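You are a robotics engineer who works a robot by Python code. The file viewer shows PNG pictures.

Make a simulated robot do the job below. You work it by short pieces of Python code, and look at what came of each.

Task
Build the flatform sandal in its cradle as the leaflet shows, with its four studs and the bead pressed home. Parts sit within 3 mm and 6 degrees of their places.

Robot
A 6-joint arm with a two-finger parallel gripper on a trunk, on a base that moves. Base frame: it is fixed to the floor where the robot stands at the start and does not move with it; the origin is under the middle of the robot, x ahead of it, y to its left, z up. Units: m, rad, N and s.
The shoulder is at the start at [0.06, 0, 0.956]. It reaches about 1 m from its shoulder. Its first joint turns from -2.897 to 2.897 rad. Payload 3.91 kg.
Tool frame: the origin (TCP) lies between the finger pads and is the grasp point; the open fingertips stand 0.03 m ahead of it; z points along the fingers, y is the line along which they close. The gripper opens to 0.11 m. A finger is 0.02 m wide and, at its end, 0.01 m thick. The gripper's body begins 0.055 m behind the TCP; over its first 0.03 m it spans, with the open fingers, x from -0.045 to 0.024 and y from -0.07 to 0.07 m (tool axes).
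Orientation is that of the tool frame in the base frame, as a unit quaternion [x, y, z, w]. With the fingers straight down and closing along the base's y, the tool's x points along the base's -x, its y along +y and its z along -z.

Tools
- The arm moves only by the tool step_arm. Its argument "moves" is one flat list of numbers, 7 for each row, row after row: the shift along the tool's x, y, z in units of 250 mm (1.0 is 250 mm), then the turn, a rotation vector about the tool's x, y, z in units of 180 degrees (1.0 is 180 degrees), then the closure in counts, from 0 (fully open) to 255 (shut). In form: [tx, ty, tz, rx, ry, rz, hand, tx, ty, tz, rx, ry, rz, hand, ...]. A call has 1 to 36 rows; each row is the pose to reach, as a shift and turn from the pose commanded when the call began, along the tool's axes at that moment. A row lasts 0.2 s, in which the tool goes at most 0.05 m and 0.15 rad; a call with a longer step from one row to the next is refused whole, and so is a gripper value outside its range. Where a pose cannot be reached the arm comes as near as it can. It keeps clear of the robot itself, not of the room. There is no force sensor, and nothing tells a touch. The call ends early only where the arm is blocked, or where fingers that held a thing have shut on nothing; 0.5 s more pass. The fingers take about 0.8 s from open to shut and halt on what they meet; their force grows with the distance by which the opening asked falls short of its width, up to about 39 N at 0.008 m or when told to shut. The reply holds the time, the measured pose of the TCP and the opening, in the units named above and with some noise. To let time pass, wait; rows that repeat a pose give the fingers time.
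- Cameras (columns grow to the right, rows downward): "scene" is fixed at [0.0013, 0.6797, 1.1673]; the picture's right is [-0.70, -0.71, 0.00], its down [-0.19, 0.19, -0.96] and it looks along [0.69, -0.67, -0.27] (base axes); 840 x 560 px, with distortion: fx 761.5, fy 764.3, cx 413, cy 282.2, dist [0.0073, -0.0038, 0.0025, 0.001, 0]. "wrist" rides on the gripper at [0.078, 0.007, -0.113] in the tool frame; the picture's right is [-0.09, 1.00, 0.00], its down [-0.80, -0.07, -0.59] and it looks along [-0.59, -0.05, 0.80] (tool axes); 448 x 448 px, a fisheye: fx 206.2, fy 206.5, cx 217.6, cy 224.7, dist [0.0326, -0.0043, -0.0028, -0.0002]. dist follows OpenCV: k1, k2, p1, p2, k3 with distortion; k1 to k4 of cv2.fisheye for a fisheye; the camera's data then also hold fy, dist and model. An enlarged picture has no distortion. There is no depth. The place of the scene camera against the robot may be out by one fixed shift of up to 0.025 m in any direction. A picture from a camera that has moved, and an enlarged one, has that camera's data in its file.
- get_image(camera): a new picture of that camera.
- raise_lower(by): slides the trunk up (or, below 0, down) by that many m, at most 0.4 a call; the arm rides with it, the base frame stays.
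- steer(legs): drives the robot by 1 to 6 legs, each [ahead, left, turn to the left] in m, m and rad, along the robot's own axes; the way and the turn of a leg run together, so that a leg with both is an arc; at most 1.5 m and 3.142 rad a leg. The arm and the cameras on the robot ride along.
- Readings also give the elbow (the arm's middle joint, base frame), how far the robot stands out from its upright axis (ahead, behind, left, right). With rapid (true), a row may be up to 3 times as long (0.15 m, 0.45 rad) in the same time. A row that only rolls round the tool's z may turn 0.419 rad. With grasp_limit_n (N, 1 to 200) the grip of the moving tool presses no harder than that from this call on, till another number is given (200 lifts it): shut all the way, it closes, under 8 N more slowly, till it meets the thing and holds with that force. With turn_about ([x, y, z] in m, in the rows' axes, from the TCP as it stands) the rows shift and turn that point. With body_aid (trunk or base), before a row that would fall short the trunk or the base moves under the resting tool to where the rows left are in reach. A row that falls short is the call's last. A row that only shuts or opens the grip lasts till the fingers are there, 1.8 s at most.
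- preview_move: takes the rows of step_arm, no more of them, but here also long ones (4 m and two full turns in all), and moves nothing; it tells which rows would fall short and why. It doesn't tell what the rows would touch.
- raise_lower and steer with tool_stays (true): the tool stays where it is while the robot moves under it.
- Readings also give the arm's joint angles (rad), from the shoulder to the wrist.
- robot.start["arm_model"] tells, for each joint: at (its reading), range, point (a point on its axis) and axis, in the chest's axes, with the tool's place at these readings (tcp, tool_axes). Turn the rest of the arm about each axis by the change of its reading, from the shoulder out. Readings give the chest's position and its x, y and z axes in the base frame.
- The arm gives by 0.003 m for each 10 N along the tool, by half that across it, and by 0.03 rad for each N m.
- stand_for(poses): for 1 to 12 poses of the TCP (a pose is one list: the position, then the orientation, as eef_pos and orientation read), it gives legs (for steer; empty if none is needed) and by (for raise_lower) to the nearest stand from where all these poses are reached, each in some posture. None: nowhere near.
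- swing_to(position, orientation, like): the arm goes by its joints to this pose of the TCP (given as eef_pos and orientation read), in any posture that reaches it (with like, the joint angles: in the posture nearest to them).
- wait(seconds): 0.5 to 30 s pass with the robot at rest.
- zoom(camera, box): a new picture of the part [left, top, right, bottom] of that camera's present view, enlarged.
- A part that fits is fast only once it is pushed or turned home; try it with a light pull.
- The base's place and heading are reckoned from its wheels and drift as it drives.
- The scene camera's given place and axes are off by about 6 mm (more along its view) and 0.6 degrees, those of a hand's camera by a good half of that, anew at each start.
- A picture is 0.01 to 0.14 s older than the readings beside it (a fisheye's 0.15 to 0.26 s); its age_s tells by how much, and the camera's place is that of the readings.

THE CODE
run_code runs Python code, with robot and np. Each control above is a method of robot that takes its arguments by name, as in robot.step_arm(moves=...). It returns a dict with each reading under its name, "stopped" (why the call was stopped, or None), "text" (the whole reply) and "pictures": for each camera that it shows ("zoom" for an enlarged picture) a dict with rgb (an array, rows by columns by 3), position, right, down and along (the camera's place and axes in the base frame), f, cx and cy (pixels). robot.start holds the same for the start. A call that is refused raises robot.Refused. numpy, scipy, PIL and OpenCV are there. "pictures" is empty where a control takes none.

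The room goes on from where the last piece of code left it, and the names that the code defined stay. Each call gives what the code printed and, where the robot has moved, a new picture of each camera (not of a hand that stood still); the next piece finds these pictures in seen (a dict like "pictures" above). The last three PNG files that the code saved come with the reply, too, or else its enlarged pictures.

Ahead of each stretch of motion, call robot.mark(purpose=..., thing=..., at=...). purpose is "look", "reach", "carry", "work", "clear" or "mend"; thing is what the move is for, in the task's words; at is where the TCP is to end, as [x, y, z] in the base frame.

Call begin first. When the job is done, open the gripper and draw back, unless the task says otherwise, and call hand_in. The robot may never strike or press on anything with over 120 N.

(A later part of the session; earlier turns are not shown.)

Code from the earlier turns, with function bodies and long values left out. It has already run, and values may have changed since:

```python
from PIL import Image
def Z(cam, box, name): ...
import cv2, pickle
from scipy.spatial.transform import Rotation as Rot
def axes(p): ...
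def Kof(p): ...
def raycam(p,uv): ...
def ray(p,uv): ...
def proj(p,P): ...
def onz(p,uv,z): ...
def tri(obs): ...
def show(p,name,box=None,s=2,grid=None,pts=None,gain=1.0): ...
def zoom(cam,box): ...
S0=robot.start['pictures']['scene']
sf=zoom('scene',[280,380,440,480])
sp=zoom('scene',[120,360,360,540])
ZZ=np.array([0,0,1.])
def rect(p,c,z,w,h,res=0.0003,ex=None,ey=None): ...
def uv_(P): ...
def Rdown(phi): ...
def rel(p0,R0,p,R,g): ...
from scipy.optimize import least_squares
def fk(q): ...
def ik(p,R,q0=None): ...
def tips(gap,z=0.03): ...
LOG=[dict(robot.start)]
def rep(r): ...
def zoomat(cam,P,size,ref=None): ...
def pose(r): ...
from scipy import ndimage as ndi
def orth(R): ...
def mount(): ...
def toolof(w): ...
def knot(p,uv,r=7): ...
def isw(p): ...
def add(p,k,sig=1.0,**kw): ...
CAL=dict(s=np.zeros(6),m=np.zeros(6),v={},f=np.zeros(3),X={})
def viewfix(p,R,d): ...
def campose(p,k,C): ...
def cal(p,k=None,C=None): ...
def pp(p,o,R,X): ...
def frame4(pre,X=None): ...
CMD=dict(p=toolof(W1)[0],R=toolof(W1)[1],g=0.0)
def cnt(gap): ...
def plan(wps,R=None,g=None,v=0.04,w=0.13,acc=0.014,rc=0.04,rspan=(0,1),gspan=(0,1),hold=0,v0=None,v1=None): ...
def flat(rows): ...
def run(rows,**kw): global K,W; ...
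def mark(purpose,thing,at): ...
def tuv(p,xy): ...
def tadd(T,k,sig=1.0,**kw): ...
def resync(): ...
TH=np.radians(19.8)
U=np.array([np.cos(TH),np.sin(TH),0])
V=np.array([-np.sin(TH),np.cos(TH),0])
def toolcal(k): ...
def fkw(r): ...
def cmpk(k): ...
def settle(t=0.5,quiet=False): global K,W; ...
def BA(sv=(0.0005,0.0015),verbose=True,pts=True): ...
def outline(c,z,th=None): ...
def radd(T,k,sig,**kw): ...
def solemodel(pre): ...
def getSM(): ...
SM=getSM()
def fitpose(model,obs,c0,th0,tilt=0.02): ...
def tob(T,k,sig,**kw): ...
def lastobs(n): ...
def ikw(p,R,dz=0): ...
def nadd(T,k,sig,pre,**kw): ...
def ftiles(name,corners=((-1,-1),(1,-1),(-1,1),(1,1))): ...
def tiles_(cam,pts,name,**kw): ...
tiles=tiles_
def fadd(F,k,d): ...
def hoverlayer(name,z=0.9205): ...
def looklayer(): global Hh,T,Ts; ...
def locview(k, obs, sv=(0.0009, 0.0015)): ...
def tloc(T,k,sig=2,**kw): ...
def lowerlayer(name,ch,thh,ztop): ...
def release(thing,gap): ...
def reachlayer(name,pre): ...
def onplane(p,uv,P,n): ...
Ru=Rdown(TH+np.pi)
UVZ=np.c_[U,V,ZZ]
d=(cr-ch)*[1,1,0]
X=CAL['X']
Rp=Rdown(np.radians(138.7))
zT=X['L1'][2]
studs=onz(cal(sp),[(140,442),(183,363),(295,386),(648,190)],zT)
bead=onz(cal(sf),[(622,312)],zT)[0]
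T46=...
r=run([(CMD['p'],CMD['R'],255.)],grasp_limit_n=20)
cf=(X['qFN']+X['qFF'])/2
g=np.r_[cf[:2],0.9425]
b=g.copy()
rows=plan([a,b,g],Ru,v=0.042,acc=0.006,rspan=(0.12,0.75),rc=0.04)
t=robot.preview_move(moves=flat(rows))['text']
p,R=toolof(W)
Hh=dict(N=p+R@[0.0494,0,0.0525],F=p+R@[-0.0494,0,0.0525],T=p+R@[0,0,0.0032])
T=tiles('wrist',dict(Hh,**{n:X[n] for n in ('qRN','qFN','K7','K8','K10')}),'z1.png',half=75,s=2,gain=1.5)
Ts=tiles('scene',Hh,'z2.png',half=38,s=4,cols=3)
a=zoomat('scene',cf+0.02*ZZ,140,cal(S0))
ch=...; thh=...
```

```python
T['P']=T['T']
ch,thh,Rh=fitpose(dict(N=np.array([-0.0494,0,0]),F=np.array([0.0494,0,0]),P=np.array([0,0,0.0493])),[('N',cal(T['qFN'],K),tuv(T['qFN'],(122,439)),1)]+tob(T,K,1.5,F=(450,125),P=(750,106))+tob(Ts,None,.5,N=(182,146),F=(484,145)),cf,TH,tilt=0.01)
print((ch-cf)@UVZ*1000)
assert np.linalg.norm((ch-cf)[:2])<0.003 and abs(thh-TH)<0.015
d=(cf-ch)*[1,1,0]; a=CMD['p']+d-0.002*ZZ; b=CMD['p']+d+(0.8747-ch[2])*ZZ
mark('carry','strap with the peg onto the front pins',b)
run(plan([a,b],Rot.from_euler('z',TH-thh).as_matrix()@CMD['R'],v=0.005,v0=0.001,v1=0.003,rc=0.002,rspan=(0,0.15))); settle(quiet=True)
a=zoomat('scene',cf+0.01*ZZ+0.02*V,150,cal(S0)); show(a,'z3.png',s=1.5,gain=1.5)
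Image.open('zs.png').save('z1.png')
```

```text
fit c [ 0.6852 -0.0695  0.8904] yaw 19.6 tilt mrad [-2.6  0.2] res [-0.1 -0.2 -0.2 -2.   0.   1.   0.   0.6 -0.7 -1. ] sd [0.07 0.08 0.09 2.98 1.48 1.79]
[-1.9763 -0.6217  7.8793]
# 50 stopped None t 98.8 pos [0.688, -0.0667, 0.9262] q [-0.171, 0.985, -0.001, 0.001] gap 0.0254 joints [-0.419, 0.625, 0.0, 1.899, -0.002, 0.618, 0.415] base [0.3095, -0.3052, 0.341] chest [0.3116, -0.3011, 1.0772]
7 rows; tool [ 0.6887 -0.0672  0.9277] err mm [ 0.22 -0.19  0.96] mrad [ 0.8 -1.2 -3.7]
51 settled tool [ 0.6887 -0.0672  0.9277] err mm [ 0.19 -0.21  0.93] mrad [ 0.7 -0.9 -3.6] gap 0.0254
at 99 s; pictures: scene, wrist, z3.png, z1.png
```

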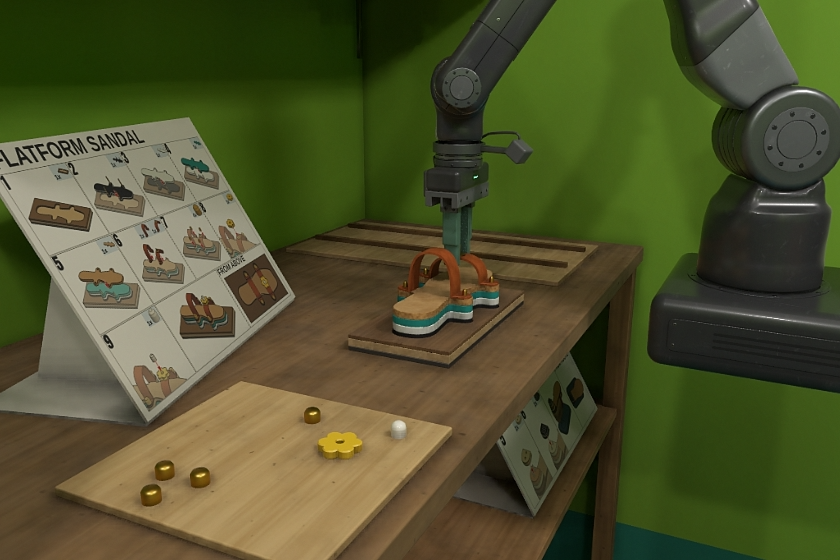

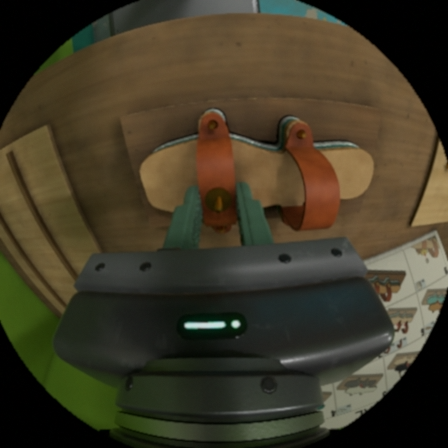

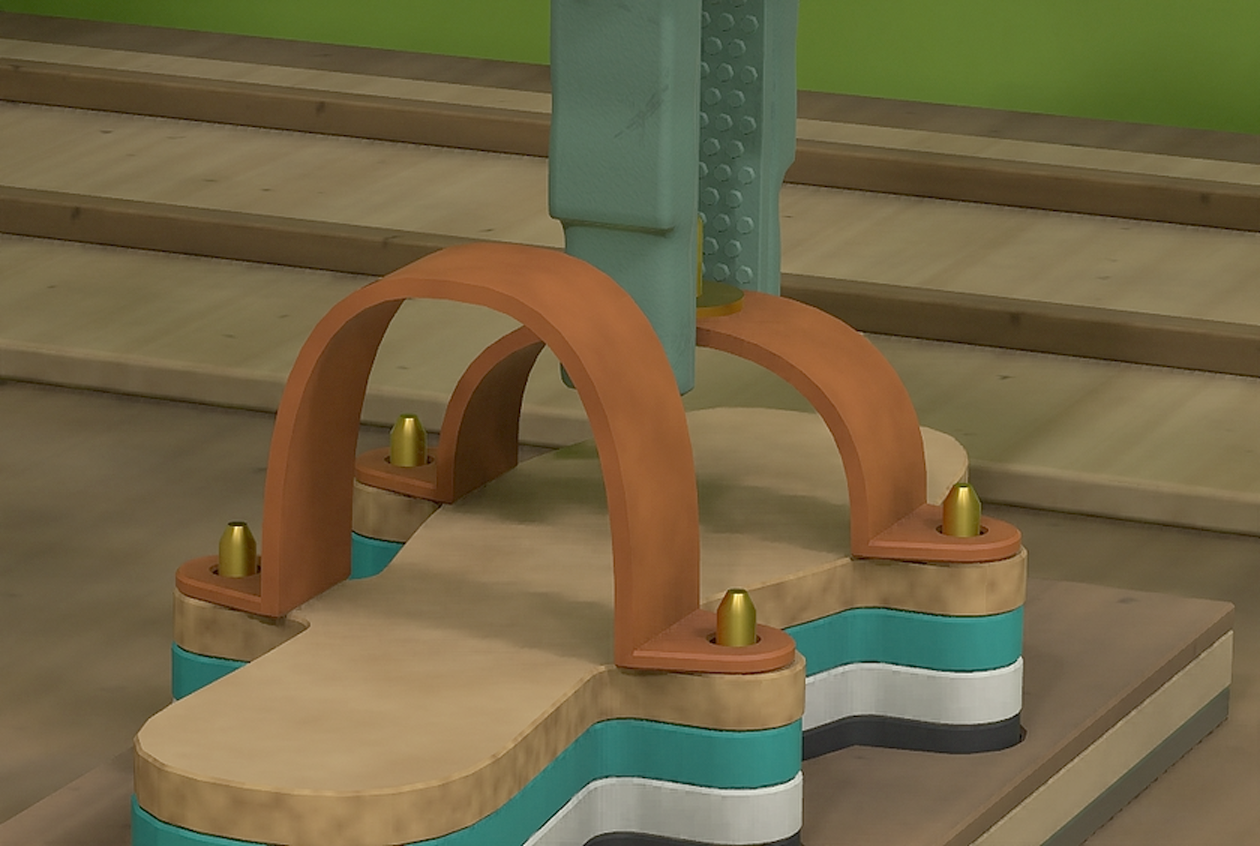

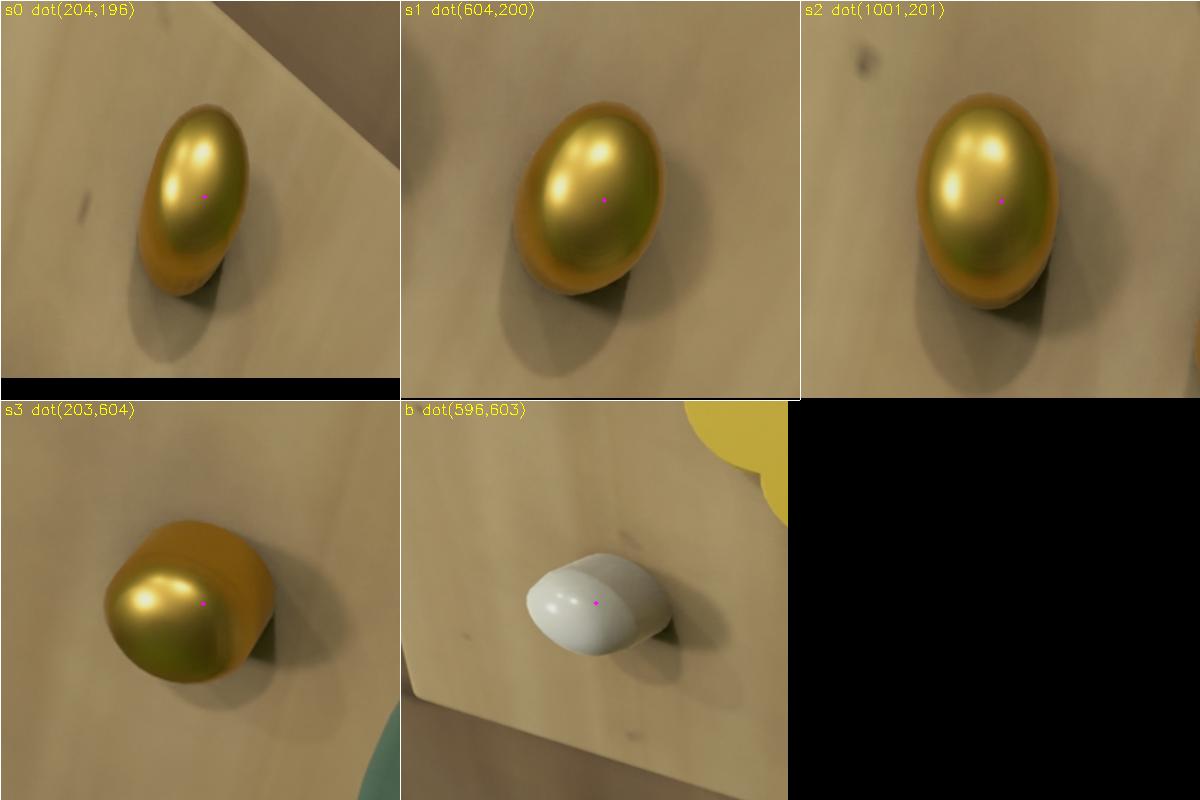

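```python
MT,MR=mount(); BA(sv=(0.0008,0.0015),pts='Lfq'); X=CAL['X']; zT=X['L1'][2]
studs=onz(cal(sp),[(140,442),(183,363),(295,386),(648,190)],zT); bead=onz(cal(sf),[(622,312)],zT)[0]
from scipy.spatial import ConvexHull
STUD=np.array([(7,0),(7,7.5),(5.6,10),(3,11.2),(0.01,11.5)])/1000
BEAD=np.array([(6.5,0),(6.5,9),(5.3,12),(2.8,14),(0.01,14.5)])/1000
def revpts(prof,c,ax=None):
    a=np.linspace(0,2*np.pi,72,endpoint=False)
    P=np.concatenate([np.c_[r*np.cos(a),r*np.sin(a),np.full(len(a),z)] for r,z in prof])
    if ax is not None: P=Rot.from_rotvec(np.cross(ZZ,ax)).apply(P)
    return P+c
def sil(p,prof,c,n=60,ax=None):
    P=revpts(prof,c,ax); q=proj(p,P); v=ConvexHull(q).vertices; v=np.r_[v,v[0]]
    s=np.r_[0,np.cumsum(np.linalg.norm(np.diff(q[v],axis=0),axis=1))]; t=np.linspace(0,s[-1],n,endpoint=False)
    P3=np.stack([np.interp(t,s,P[v][:,j]) for j in range(3)],1); q2=proj(p,P3)
    tg=np.roll(q2,-1,0)-np.roll(q2,1,0); nn=np.c_[tg[:,1],-tg[:,0]]; nn/=np.linalg.norm(nn,axis=1,keepdims=True)
    return P3-c,q2,nn
def crop(p,q,half,s,gain=1.3,extra=None,label=''):
    c0=(q.min(0)+q.max(0))/2; l,t=c0-half
    M=np.array([[s,0,-l*s],[0,s,-t*s]],float)
    c=cv2.warpAffine(p['rgb'],M,(int(2*half*s),int(2*half*s)),flags=cv2.INTER_CUBIC)
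    c=np.clip(255*(c/255.)**(1/gain),0,255).astype(np.uint8).copy()
    for qq,col in ((q,(255,0,255)),(extra,(0,255,255))):
        if qq is None: continue
        for x in (np.array(qq).reshape(-1,2)-[l,t])*s: cv2.circle(c,(int(x[0]*16),int(x[1]*16)),18,col,-1,cv2.LINE_AA,4)
    cv2.putText(c,label,(4,14),0,.5,(255,255,0),1)
    return c
SS=[zoomat('scene',s_+0.005*ZZ,140,cal(S0)) for s_ in list(studs)+[bead]]
ims=[crop(p,sil(cal(p),pr,c)[1],80,3.5) for p,pr,c in ((SS[2],STUD,studs[2]),(SS[4],BEAD,bead))]
Image.fromarray(np.hstack(ims)).save('z1.png'); print(studs,bead)
```

```text
cost 38.813347055481664 n 484 225
s [-0.46  2.82 -8.88  3.76  3.97  6.87] +- [1.16 0.92 0.88 0.74 0.65 0.81]
m [ 0.09  2.53  1.42  6.53 -3.29  0.37] +- [0.2  0.27 0.34 1.09 0.98 0.85]
f [-0.2   0.91  0.  ] +- [0.09 0.1  0.3 ]
view 22 [-0.34  0.66  0.56  0.37  0.13  0.26]
view 30 [ 0.46  0.    0.63  0.04 -0.16 -0.42]
view 38 [-0.62 -0.45 -0.09  0.01 -0.22  0.08]
view 41 [-0.4  -0.72 -0.45 -0.74  0.33 -0.2 ]
view 46 [0.4  0.72 0.1  0.04 0.15 0.3 ]
view 49 [-0.33  0.06  0.49 -0.34  0.37 -0.27]
L1 [0.4473 0.3409 0.8286] +- [0.56 0.59 0.62]
L2 [0.506  0.3591 0.8286] +- [0.59 0.56 0.62]
L3 [0.54   0.3268 0.8287] +- [0.62 0.57 0.62]
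fl [0.4865 0.3025 0.8366] +- [0.57 0.59 0.6 ]
qFF [ 0.7332 -0.0517  0.8825] +- [0.32 0.29 0.41]
qFN [ 0.6404 -0.0852  0.8825] +- [0.33 0.29 0.41]
qRF [0.705  0.0147 0.8825] +- [0.36 0.33 0.42]
qRN [ 0.625  -0.0142  0.8825] +- [0.36 0.32 0.42]
finger res [ 1.3 -0.  -0.6  0.7 -0.7 -0.2  0.4 -0.3 -0.4 -0.3 -0.6 -0.5]
[[0.5253 0.4616 0.8286]
 [0.5535 0.436  0.8286]
 [0.5223 0.4204 0.8286]
 [0.5502 0.2855 0.8286]] [0.4692 0.2473 0.8286]
at 99 s; pictures: z1.png
```

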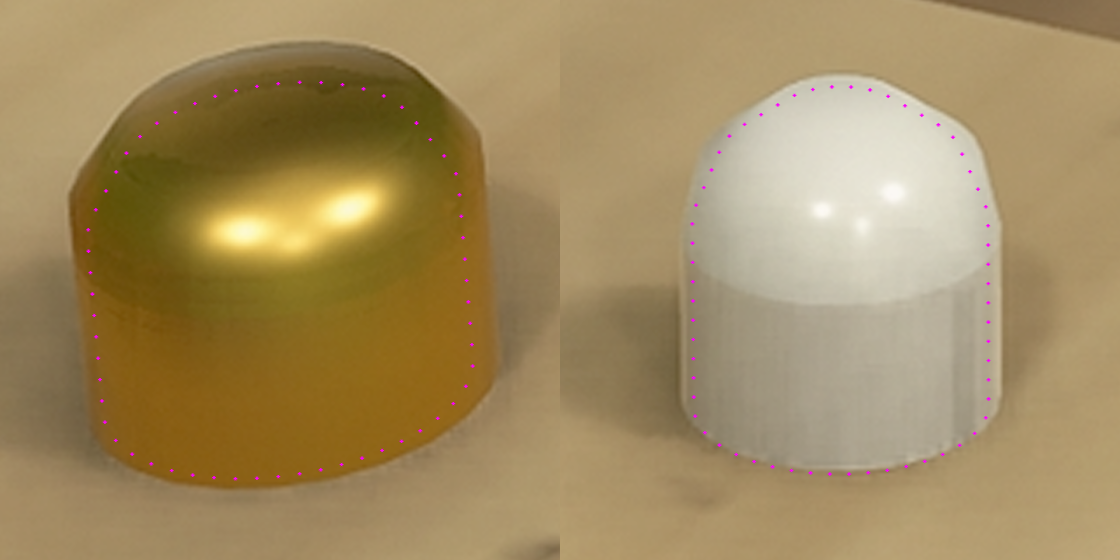

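```python
def edges(p,q,nn,rng):
    if '_lab' not in p: p['_lab']=ndi.gaussian_filter(cv2.cvtColor(p['rgb'],cv2.COLOR_RGB2LAB).astype(float)*[0.7,1.5,1.5],(1,1,0))
    ts=np.arange(-rng,rng+.01,0.5); S=q[:,None,:]+nn[:,None,:]*ts[None,:,None]
    v=np.stack([ndi.map_coordinates(p['_lab'][...,j],[S[...,1],S[...,0]],order=1,mode='nearest') for j in range(3)],-1)
    g=np.linalg.norm(np.gradient(v,axis=1),axis=2); gw=g*np.exp(-0.5*(ts/rng)**2); i=gw.argmax(1)
    return q+nn*ts[i][:,None],g[np.arange(len(q)),i]
def fitrev(views,prof,c,zprior=None,rngs=(12,8,4,3),masks=None,name=None,ax=None):
    c=np.array(c,float)
    for rng in rngs:
        D=[]
        for j,p in enumerate(views):
            P,q,nn=sil(p,prof,c,80,ax); e,g=edges(p,q,nn,rng); ok=g>0.5
            if masks and masks[j]: ok&=masks[j](P,q,nn)
            D.append((p,P[ok],e[ok],nn[ok]))
        def f(x): return np.concatenate([((proj(p,P+x)-e)*nn).sum(1) for p,P,e,nn in D if len(P)]+([[(x[2]-zprior[0])/zprior[1]]] if zprior else []))
        s=least_squares(f,c,x_scale=0.001,loss='cauchy',f_scale=max(1,rng/4)); c=s.x
    ims=[]
    for p,P,e,nn in D:
        q=sil(p,prof,c,60,ax)[1]; h=(q.max(0)-q.min(0)).max()*0.75; im=crop(p,q,h,200/h,extra=e); ims.append(cv2.resize(im,(400,400)))
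    if name: Image.fromarray(np.hstack(ims)).save(name)
    return c,float(np.median(np.abs(s.fun))),ims
STUD=np.array([(7.8,0),(7.8,8.7),(6.3,11.4),(4.2,12.5),(0.01,12.7)])/1000
BEAD=np.array([(7.0,0),(7.0,9),(5.9,12.3),(2.4,14.8),(0.01,15.1)])/1000
IM=[];SP=[]
for i,n in enumerate(['s0','s1','s2','s3','b']):
    c,e,ims=fitrev([cal(SS[i]),cal(T46[n],46)],BEAD if n=='b' else STUD,(list(studs)+[bead])[i]); print(n,c,e); IM.append(np.vstack(ims)); SP.append(c)
Image.fromarray(np.hstack(IM[:3])).save('z1.png');Image.fromarray(np.hstack(IM[3:])).save('z2.png')
```

```text
s0 [0.5252 0.4611 0.8285] 0.017198319800842132
s1 [0.5531 0.4357 0.8285] 0.03195744911851482
s2 [0.5222 0.4203 0.8285] 0.011477297452182435
s3 [0.5499 0.2855 0.8286] 0.4924246414837938
b [0.4698 0.2468 0.8284] 0.5915259738185915
at 99 s; pictures: z1.png, z2.png
```

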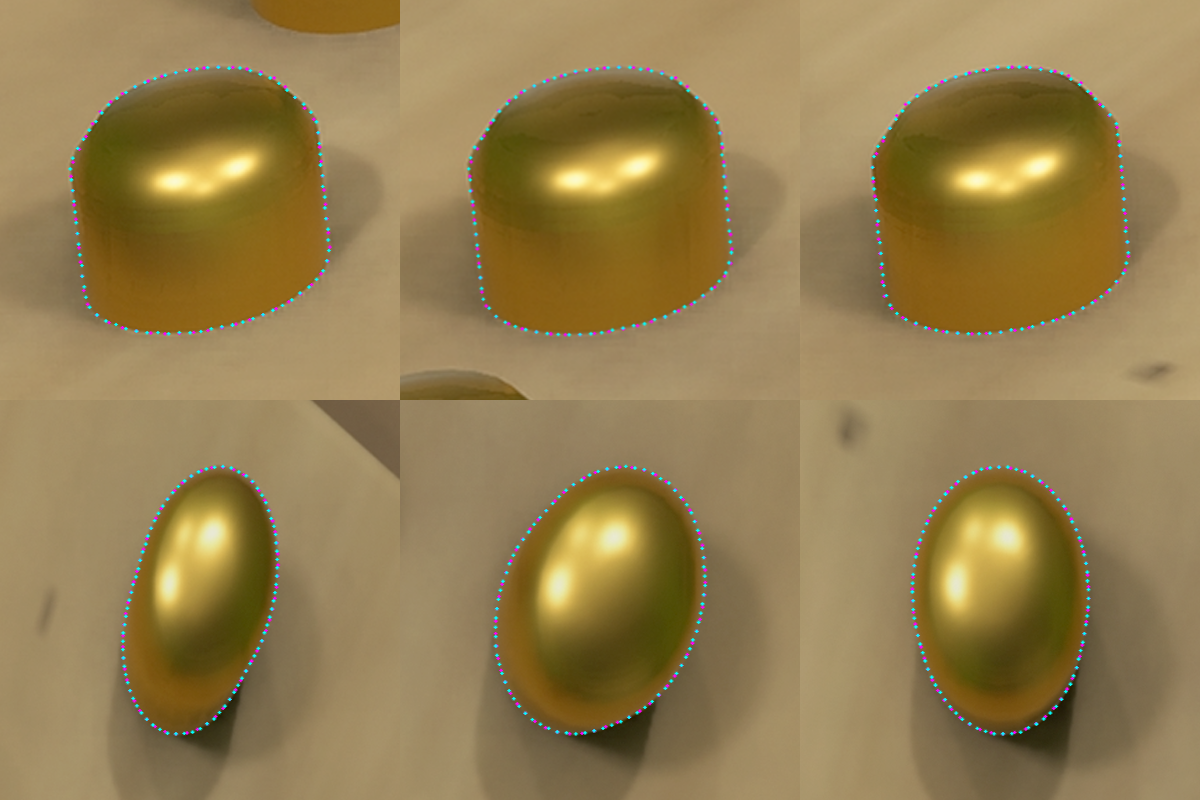

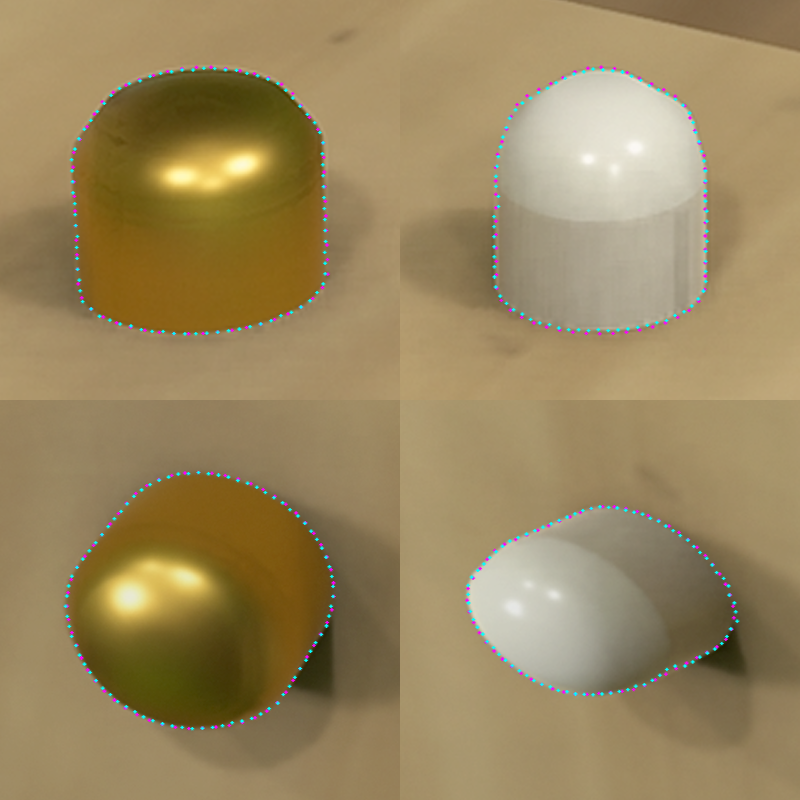

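```python
def reachsmall(name,c,off,gap,ztip=0.003,R=None,zup=0.985,via=None):
    R=Ru if R is None else R
    g=np.array(c)+off+(0.03+ztip)*ZZ
    a=CMD['p'].copy(); a[2]=zup; b=g.copy(); b[2]=0.945
    mark('reach',name,g)
    rows=plan((via or [a])+[b,g],R,cnt(gap),v=0.045,v0=0.01,v1=0.004,rspan=(0.15,0.8),gspan=(0.25,0.6),rc=0.03)
    t=robot.preview_move(moves=flat(rows))['text']; assert 'every row' in t,t
    run(rows)
release('strap with the peg',0.04)
a=CMD['p'].copy(); a[2]=0.995
reachsmall('first stud',SP[3],-0.003*U,0.030,via=[a,a+0.13*V-0.005*ZZ])
a=zoomat('scene',SP[3]+0.015*ZZ,140,cal(S0)); show(a,'z1.png',s=1,gain=1.3)
a=zoom('wrist',[170,140,265,235]); show(a,'z2.png',s=1.5,gain=1.3)
```

```text
# 52 stopped None t 99.8 pos [0.6879, -0.0666, 0.9267] q [-0.171, 0.985, -0.001, 0.0] gap 0.0407 joints [-0.421, 0.623, 0.0, 1.897, -0.003, 0.62, 0.415] base [0.3095, -0.3052, 0.341] chest [0.3116, -0.301, 1.0772]
1 rows; tool [ 0.6888 -0.0684  0.9283] err mm [ 0.33 -1.48  1.55] mrad [-1.7  0.3 -5.7]
# 53 stopped None t 104.3 pos [0.5484, 0.2839, 0.8604] q [-0.17, 0.985, -0.002, 0.001] gap 0.0303 joints [-1.035, 1.042, 0.0, 1.229, -0.003, 0.873, 1.03] base [0.3095, -0.3052, 0.341] chest [0.3106, -0.2995, 1.0763]
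20 rows; tool [0.5483 0.2854 0.8599] err mm [ 1.19  0.92 -1.61] mrad [-5.6 -2.4 -0.8]
at 104 s; pictures: scene, wrist, z1.png, z2.png
```

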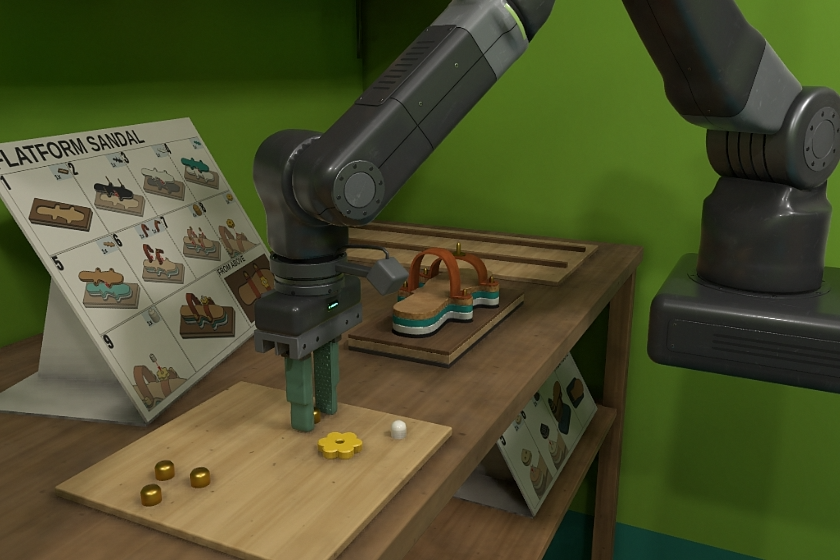

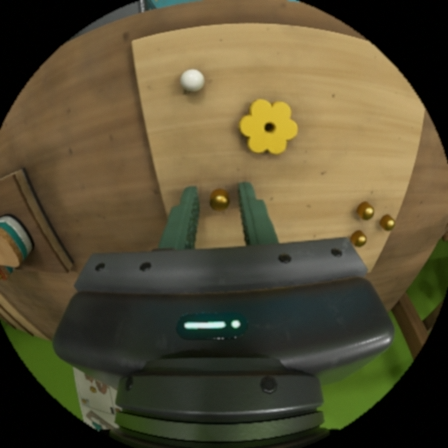

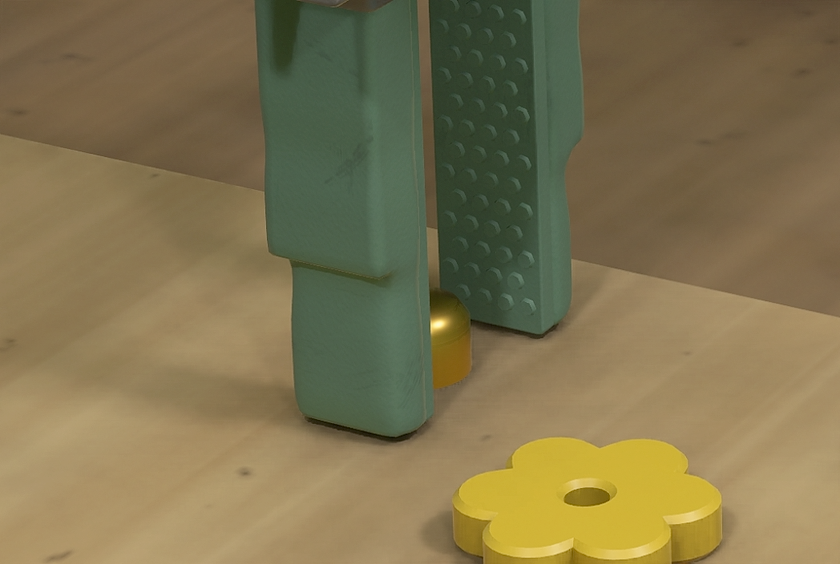

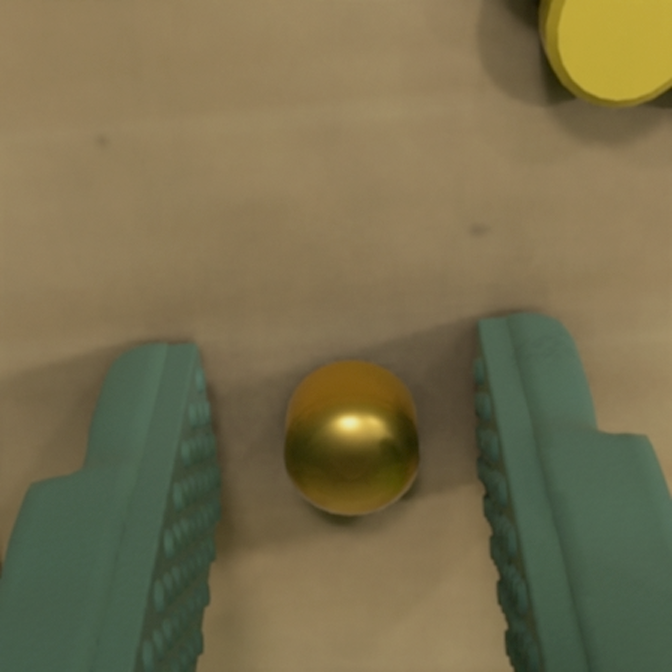

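```python
g=CMD['p']+0.001*ZZ
mark('reach','first stud',g)
r=run([(g,CMD['R'],cnt(0.024)),(g,CMD['R'],255.)],grasp_limit_n=35)
X=CAL['X']
T=tiles('wrist',{n:X[n] for n in ('fl','L1','L2','L3')},'z1.png',half=75,s=2,gain=1.1)
hw=zoomat('wrist',SP[3]+0.005*ZZ,40,cal(W,K)); show(hw,'z2.png',s=1.5,gain=1.3)
Q=tiles('scene',{n:CAL['X']['q'+n] for n in SM},'zq.png',half=38,s=4)
```

```text
# 54 stopped None t 105.6 pos [0.5462, 0.2826, 0.8617] q [-0.171, 0.985, -0.001, 0.003] gap 0.0144 joints [-1.037, 1.037, 0.0, 1.237, -0.007, 0.867, 1.035] base [0.3095, -0.3052, 0.341] chest [0.3106, -0.2995, 1.0763]
2 rows; tool [0.5464 0.2832 0.8609] err mm [-0.75 -1.34 -1.62] mrad [-2.  -5.2 -3. ]
at 106 s; pictures: scene, wrist, z1.png, z2.png, zq.png
```

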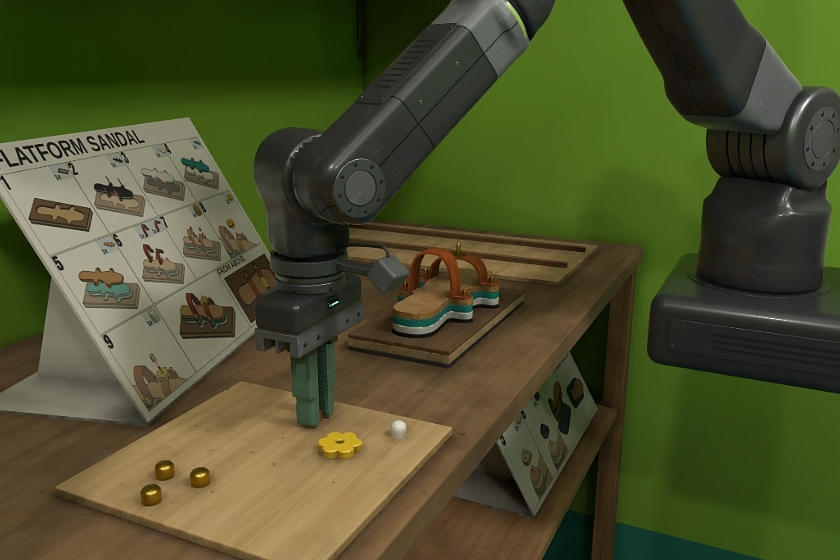

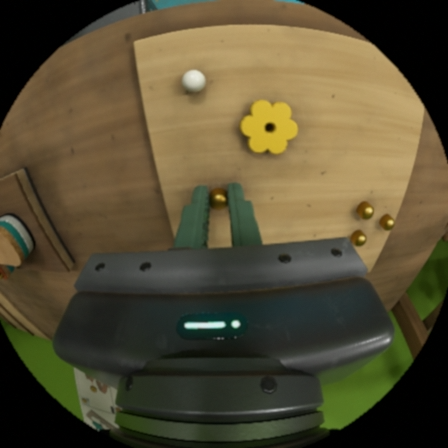

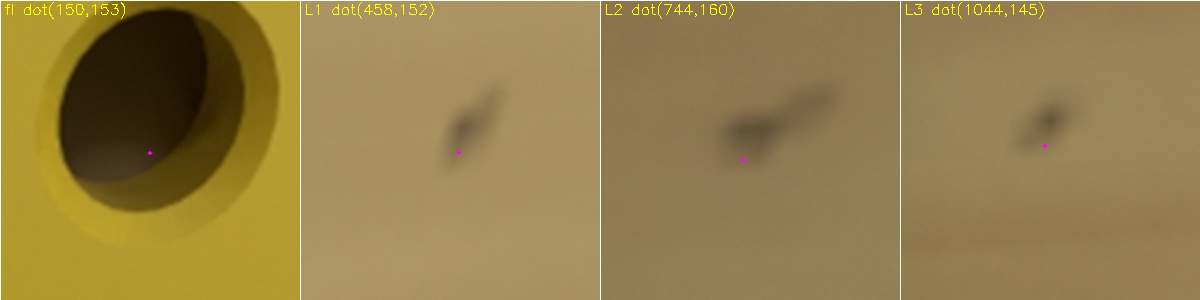

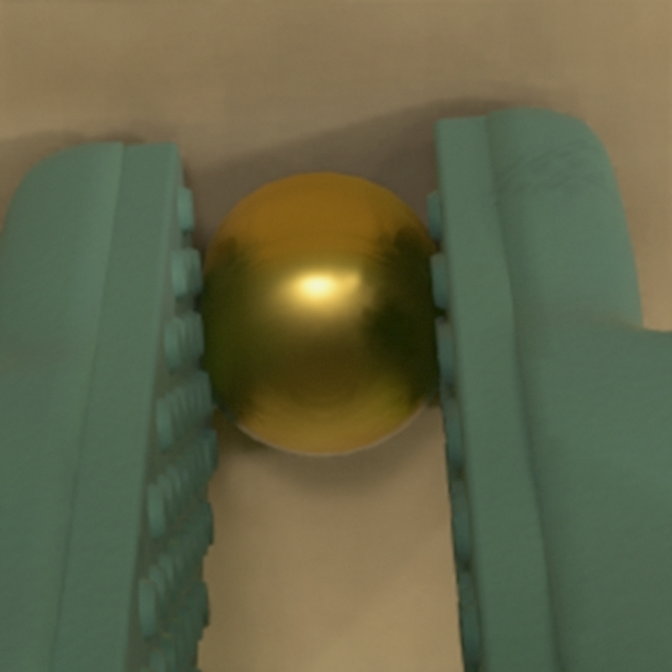

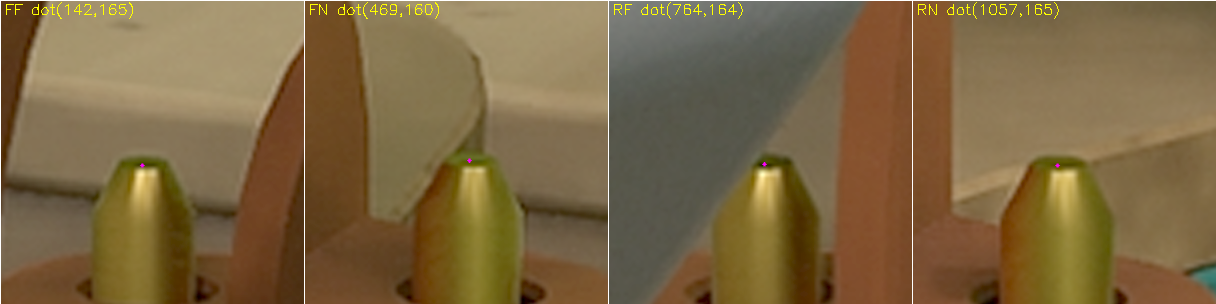

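```python
tloc(T,K,1.2,fl=(157,117),L1=(465,128),L2=(750,131),L3=(1049,119))
mv=lambda P,q,nn: np.abs(nn[:,1])>0.6
def inhand(prof,c0,z,name='z0.png'):
    p=zoomat('wrist',c0+0.005*ZZ,40,cal(W,K)); pt,Rt=toolcal(K)
    c0=c0-Rt[:,1]*((c0-pt)@Rt[:,1])
    c,e,ims=fitrev([cal(p,K)],prof,c0,zprior=(z,0.00001),masks=[mv],name=name)
    h=Rt.T@(c-pt); print('in hand',h*1000,e,c); return h,ims[0]
HS,im0=inhand(STUD,SP[3],0.8285)
def hoversmall(name,tip,h,clear=0.003,zup=0.955,R=None,via=None):
    R=Ru if R is None else R
    g=tip+clear*ZZ-R@h
    a=CMD['p'].copy(); a[2]=0.94; b=g.copy(); b[2]=zup
    mark('carry',name,g)
    rows=plan([a]+(via(b) if via else [])+[b,g],R,v=0.045,v0=0.008,v1=0.003,rc=0.025,rspan=(0.1,0.7))
    t=robot.preview_move(moves=flat(rows))['text']; assert 'every row' in t,t
    run(rows); settle(quiet=True)
def looksmall(h,marks):
    global T,hw,hs_
    p,R=toolof(W); c=p+R@h
    T=tiles('wrist',{n:CAL['X'][n] for n in marks},'z1.png',half=75,s=2,gain=1.5)
    hw=zoomat('wrist',c+0.005*ZZ,44,cal(W,K)); hs_=zoomat('scene',c,140,cal(S0))
    q=proj(cal(hs_),c); im=crop(hs_,q,100,3.36)
    show(hw,'z2.png',s=1.5,gain=1.3); Image.fromarray(np.hstack([im,np.array(Image.open('z2.png'))])).save('z2.png')
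assert -0.0055<HS[0]<-0.0015 and 0.031<HS[2]<0.0345
hoversmall('first stud onto the near front pin',X['qFN'],HS)
looksmall(HS,('qRN','K8','K10','K11'))
```

```text
view 54 [ 1.03  0.    0.68  0.1  -0.54  0.27] res [ 0.   0.2 -0.2 -0.5 -0.1  0.3  0.2  0. ]
in hand [-2.3978 -0.0823 33.1673] 0.4753666788995594 [0.5499 0.2839 0.8285]
# 55 stopped None t 110.3 pos [0.638, -0.0859, 0.9183] q [-0.171, 0.985, -0.004, 0.0] gap 0.0144 joints [-0.483, 0.583, 0.0, 2.049, -0.009, 0.511, 0.485] base [0.3095, -0.3052, 0.341] chest [0.3113, -0.3002, 1.076]
21 rows; tool [ 0.6382 -0.0868  0.9195] err mm [ 0.11 -0.92  0.85] mrad [-5.5 -0.4 -1.9]
56 settled tool [ 0.6383 -0.0866  0.9196] err mm [ 0.21 -0.71  0.95] mrad [-5.5 -0.4 -1.7] gap 0.0144
at 111 s; pictures: scene, wrist, z0.png, z1.png, z2.png
```

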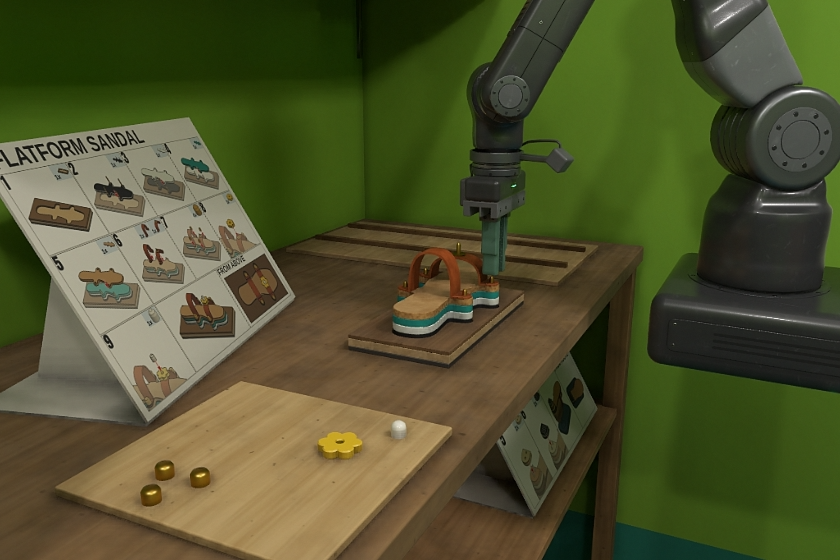

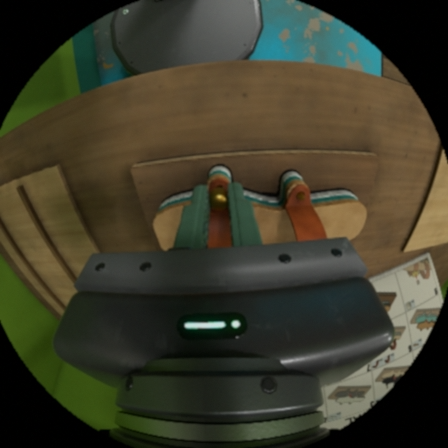

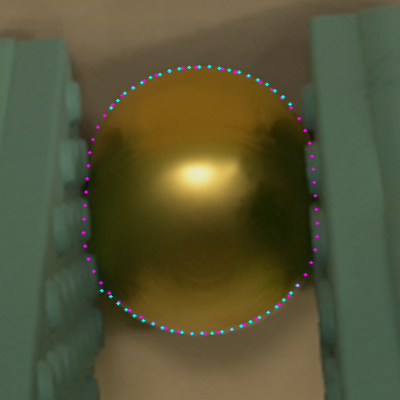

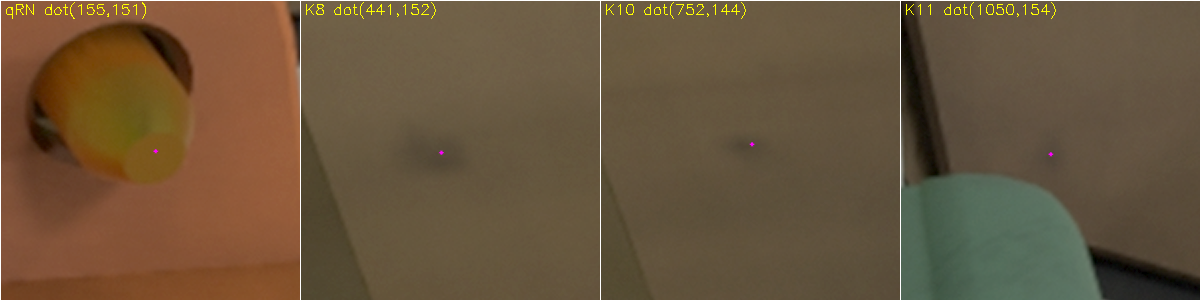

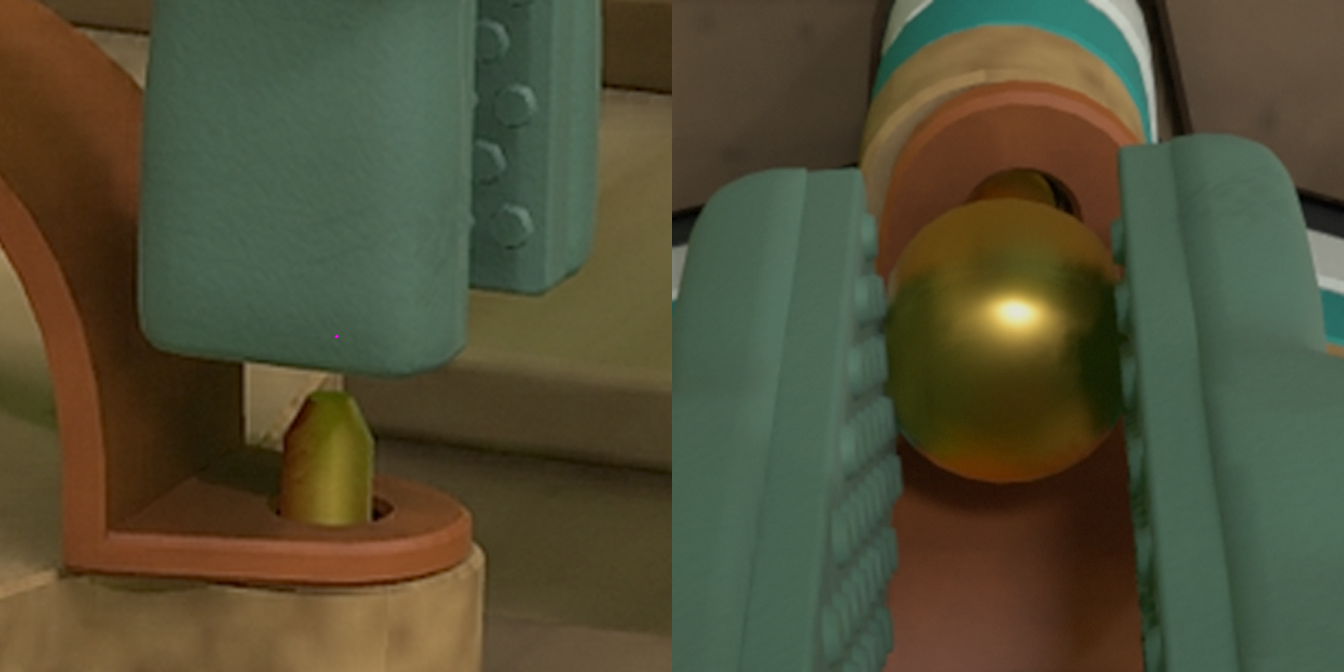

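```python
def locview(k,obs,fobs=(),sv=(0.0009,0.0015)):
    w=LOG[k]['W']
    def f(d):
        C=dict(CAL,v={k:d}); o,R=viewfix(w['position'],axes(w),d); R=R@MR.T; o=o-R@MT
        return np.concatenate([(pp(p,*campose(p,k,C),CAL['X'][n])-uv)/s for n,p,uv,s in obs]+[(pp(p,*campose(p,k,C),o+R@h)-uv)/s for h,p,uv,s in fobs]+[d/np.r_[[sv[0]]*3,[sv[1]]*3]])
    s=least_squares(f,np.zeros(6),x_scale=0.001); CAL['v'][k]=s.x; print('view',k,np.round(s.x*1000,2),'res',np.round(s.fun[:-6],1))
def corner(k,c=(1,-1)): return np.array([c[0]*(0.01+CAL['f'][0]),c[1]*(LOG[k]['finger_gap']/2+CAL['f'][1]),0.03])
tloc(T,K,1.2,qRN=(155,158),K8=(440,155),K10=(749,147),K11=(1050,158))
p,R=toolcal(K); print((p+R@HS-X['qFN'])@UVZ*1000)
F=tiles('scene',{'c':p+R@corner(K)},'z1.png',half=38,s=8,cols=1)
```

```text
view 56 [-0.17 -0.   -0.27 -0.26 -0.11  0.69] res [ 0.  -0.3 -0.3  0.2  0.4  0.  -0.1  0.1]
[-0.2473 -0.8434  3.6766]
at 111 s; pictures: z1.png
```

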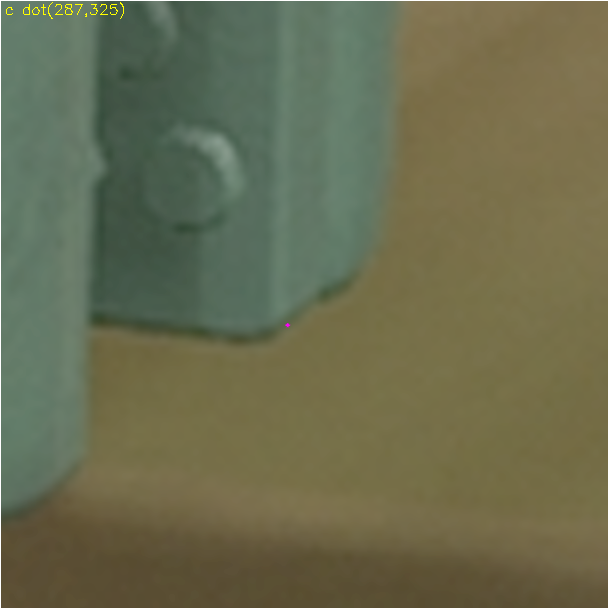

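```python
def tlocf(T,k,F,cxy,sig=1.2,**kw): locview(k,[(n,T[n],tuv(T[n],xy),sig) for n,xy in kw.items()],[(corner(k),F['c'],tuv(F['c'],cxy),0.7)])
tlocf(T,K,F,(274,342),qRN=(155,158),K8=(440,155),K10=(749,147),K11=(1050,158))
p,R=toolcal(K); off=p+R@HS-X['qFN']; print(off@UVZ*1000)
# template of the finger corner for automatic tracking in the scene camera
uv=tuv(F['c'],(274,342)); i0=np.round(uv).astype(int)
TPL=F['c']['rgb'][i0[1]-45:i0[1]+3,i0[0]-20:i0[0]+12].copy(); TPO=uv-(i0-[20,45])
def findcorner():
    p,R=toolof(W); P=p+R@corner(K); z=zoomat('scene',P,140,cal(S0)); q=np.round(proj(cal(z),P)[0]).astype(int)
    l,t=q[0]-50,q[1]-80; s=z['rgb'][t:t+120,l:l+95]
    hp=lambda a:(lambda g:g-cv2.GaussianBlur(g,(0,0),12))(cv2.resize(a.astype(np.float32),None,fx=3,fy=3,interpolation=cv2.INTER_CUBIC))
    m=cv2.matchTemplate(hp(s),hp(TPL),cv2.TM_CCOEFF_NORMED); _,sc_,_,ij=cv2.minMaxLoc(m)
    return z,np.array(ij)/3+[l,t]+TPO,sc_
ZF=0.8746
a=CMD['p']-off*[1,1,0]-0.002*ZZ; b=CMD['p']-off*[1,1,0]+(ZF-(p+R@HS)[2])*ZZ; HOME=b.copy()
mark('work','first stud: press home',b)
run(plan([a,b],v=0.003,v0=0.001,v1=0.003,rc=0.002)); settle(quiet=True)
looksmall(HS,('qRN','K8','K10','K11'))
z,uv,s=findcorner(); print(uv,s)
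```

```text
view 56 [-0.06  0.33 -0.6  -1.34 -0.27  0.15] res [ 1.  -0.2 -1.3  0.1 -0.5  0.1 -0.1 -0.   1.  -1.1]
[-0.0656 -0.7702  3.3392]
# 57 stopped None t 112.1 pos [0.638, -0.0843, 0.9091] q [-0.172, 0.985, -0.002, 0.001] gap 0.0144 joints [-0.487, 0.613, 0.0, 2.053, -0.01, 0.478, 0.49] base [0.3095, -0.3052, 0.341] chest [0.3113, -0.3003, 1.0761]
6 rows; tool [ 0.6392 -0.086   0.9092] err mm [ 1.36 -0.85  1.75] mrad [-5.9 -1.6 -2.4]
58 settled tool [ 0.6391 -0.086   0.9093] err mm [ 1.25 -0.85  1.84] mrad [-6.  -1.6 -2.3] gap 0.0144
[425.4792 285.3125] 0.7568950653076172
at 113 s; pictures: scene, wrist, z1.png, z2.png
```

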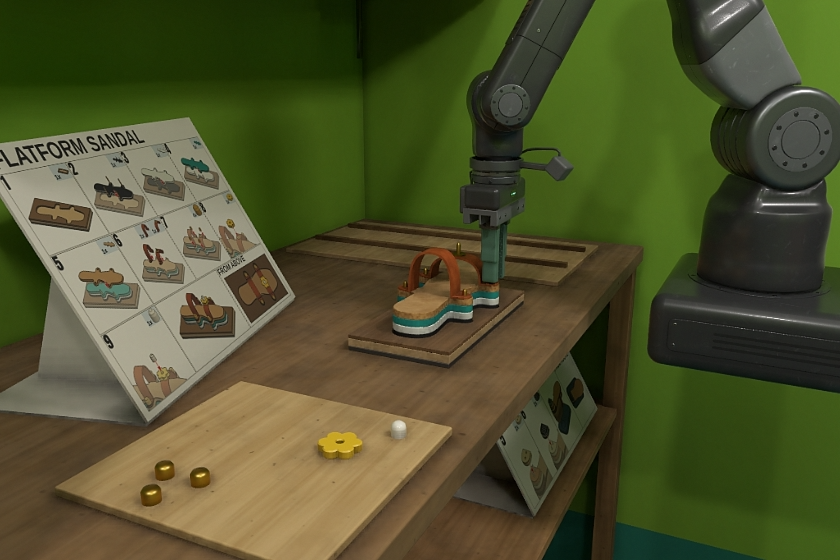

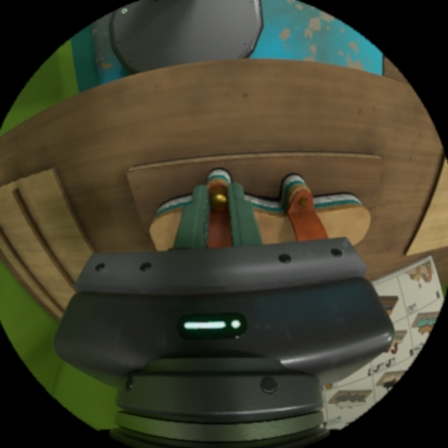

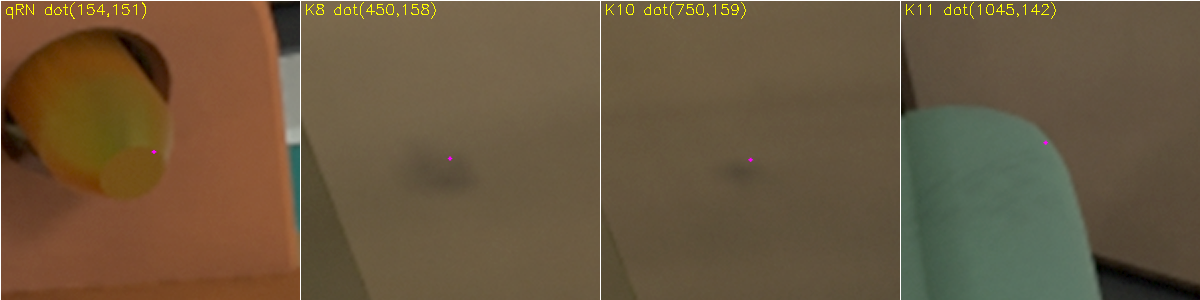

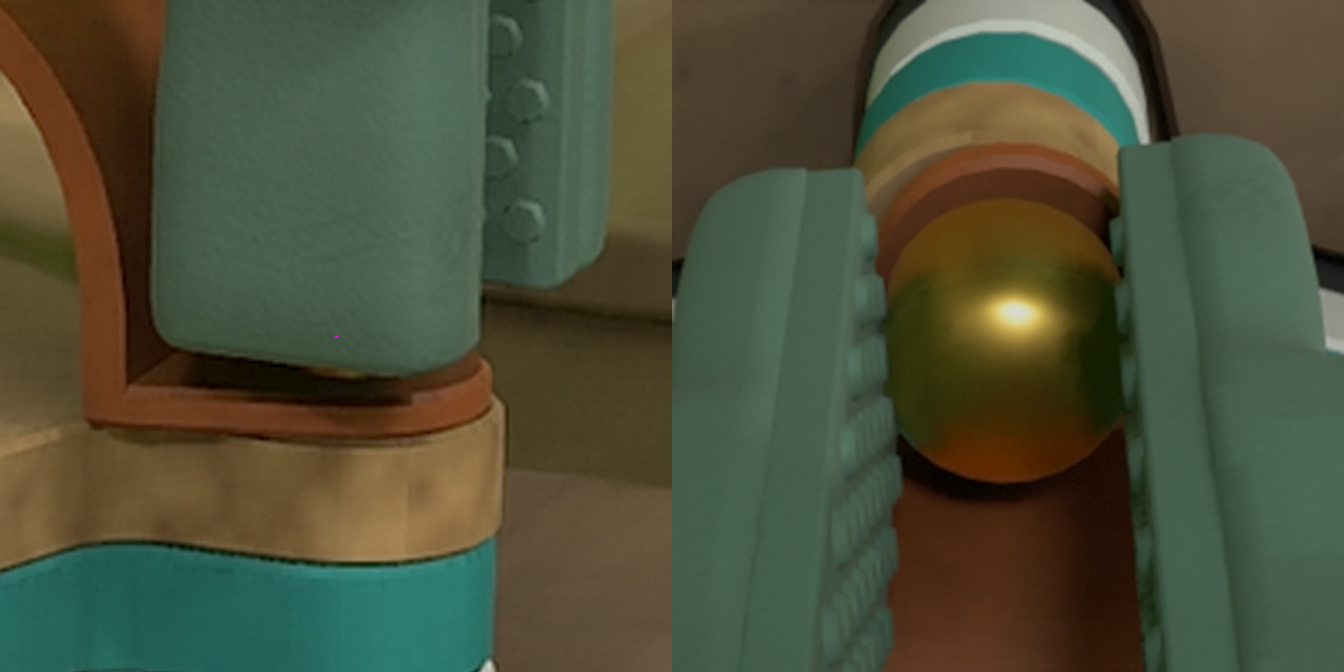

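```python
def autoloc(T=None,sig=1.2,**kw):
    z,uv,s=findcorner()
    locview(K,[(n,T[n],tuv(T[n],xy),sig) for n,xy in kw.items()],[(corner(K),z,uv,0.7)] if s>0.5 else [])
    print('corner score',round(s,2)); return toolcal(K)
p,R=autoloc(T,qRN=(131,172),K8=(439,172),K10=(741,171)); print('stud bottom rel. pin tip',(p+R@HS-X['qFN'])@UVZ*1000)
b=HOME-0.007*ZZ
mark('work','first stud: press home',HOME)
run(plan([b],v=0.002,acc=0.002)); settle(quiet=True)
looksmall(HS,('qRN','K8','K10','K11'))
```

```text
view 58 [-1.15  0.5  -0.15 -0.28 -0.27  0.96] res [ 0.4 -0.1  0.1  0.2 -0.5  0.6 -0.4 -0.7]
corner score 0.76
stud bottom rel. pin tip [ 0.0506  0.2238 -6.5064]
# 59 stopped None t 113.8 pos [0.6365, -0.086, 0.9059] q [-0.172, 0.985, -0.002, 0.002] gap 0.0144 joints [-0.487, 0.62, 0.0, 2.056, -0.012, 0.464, 0.492] base [0.3095, -0.3052, 0.341] chest [0.3102, -0.2998, 1.0761]
5 rows; tool [ 0.6383 -0.0853  0.9062] err mm [ 0.43 -0.11  5.81] mrad [-3.1 -4.3 -0.8]
60 settled tool [ 0.6383 -0.0853  0.9061] err mm [ 0.43 -0.12  5.71] mrad [-3.4 -4.4 -0.5] gap 0.0145
at 114 s; pictures: scene, wrist, z1.png, z2.png
```

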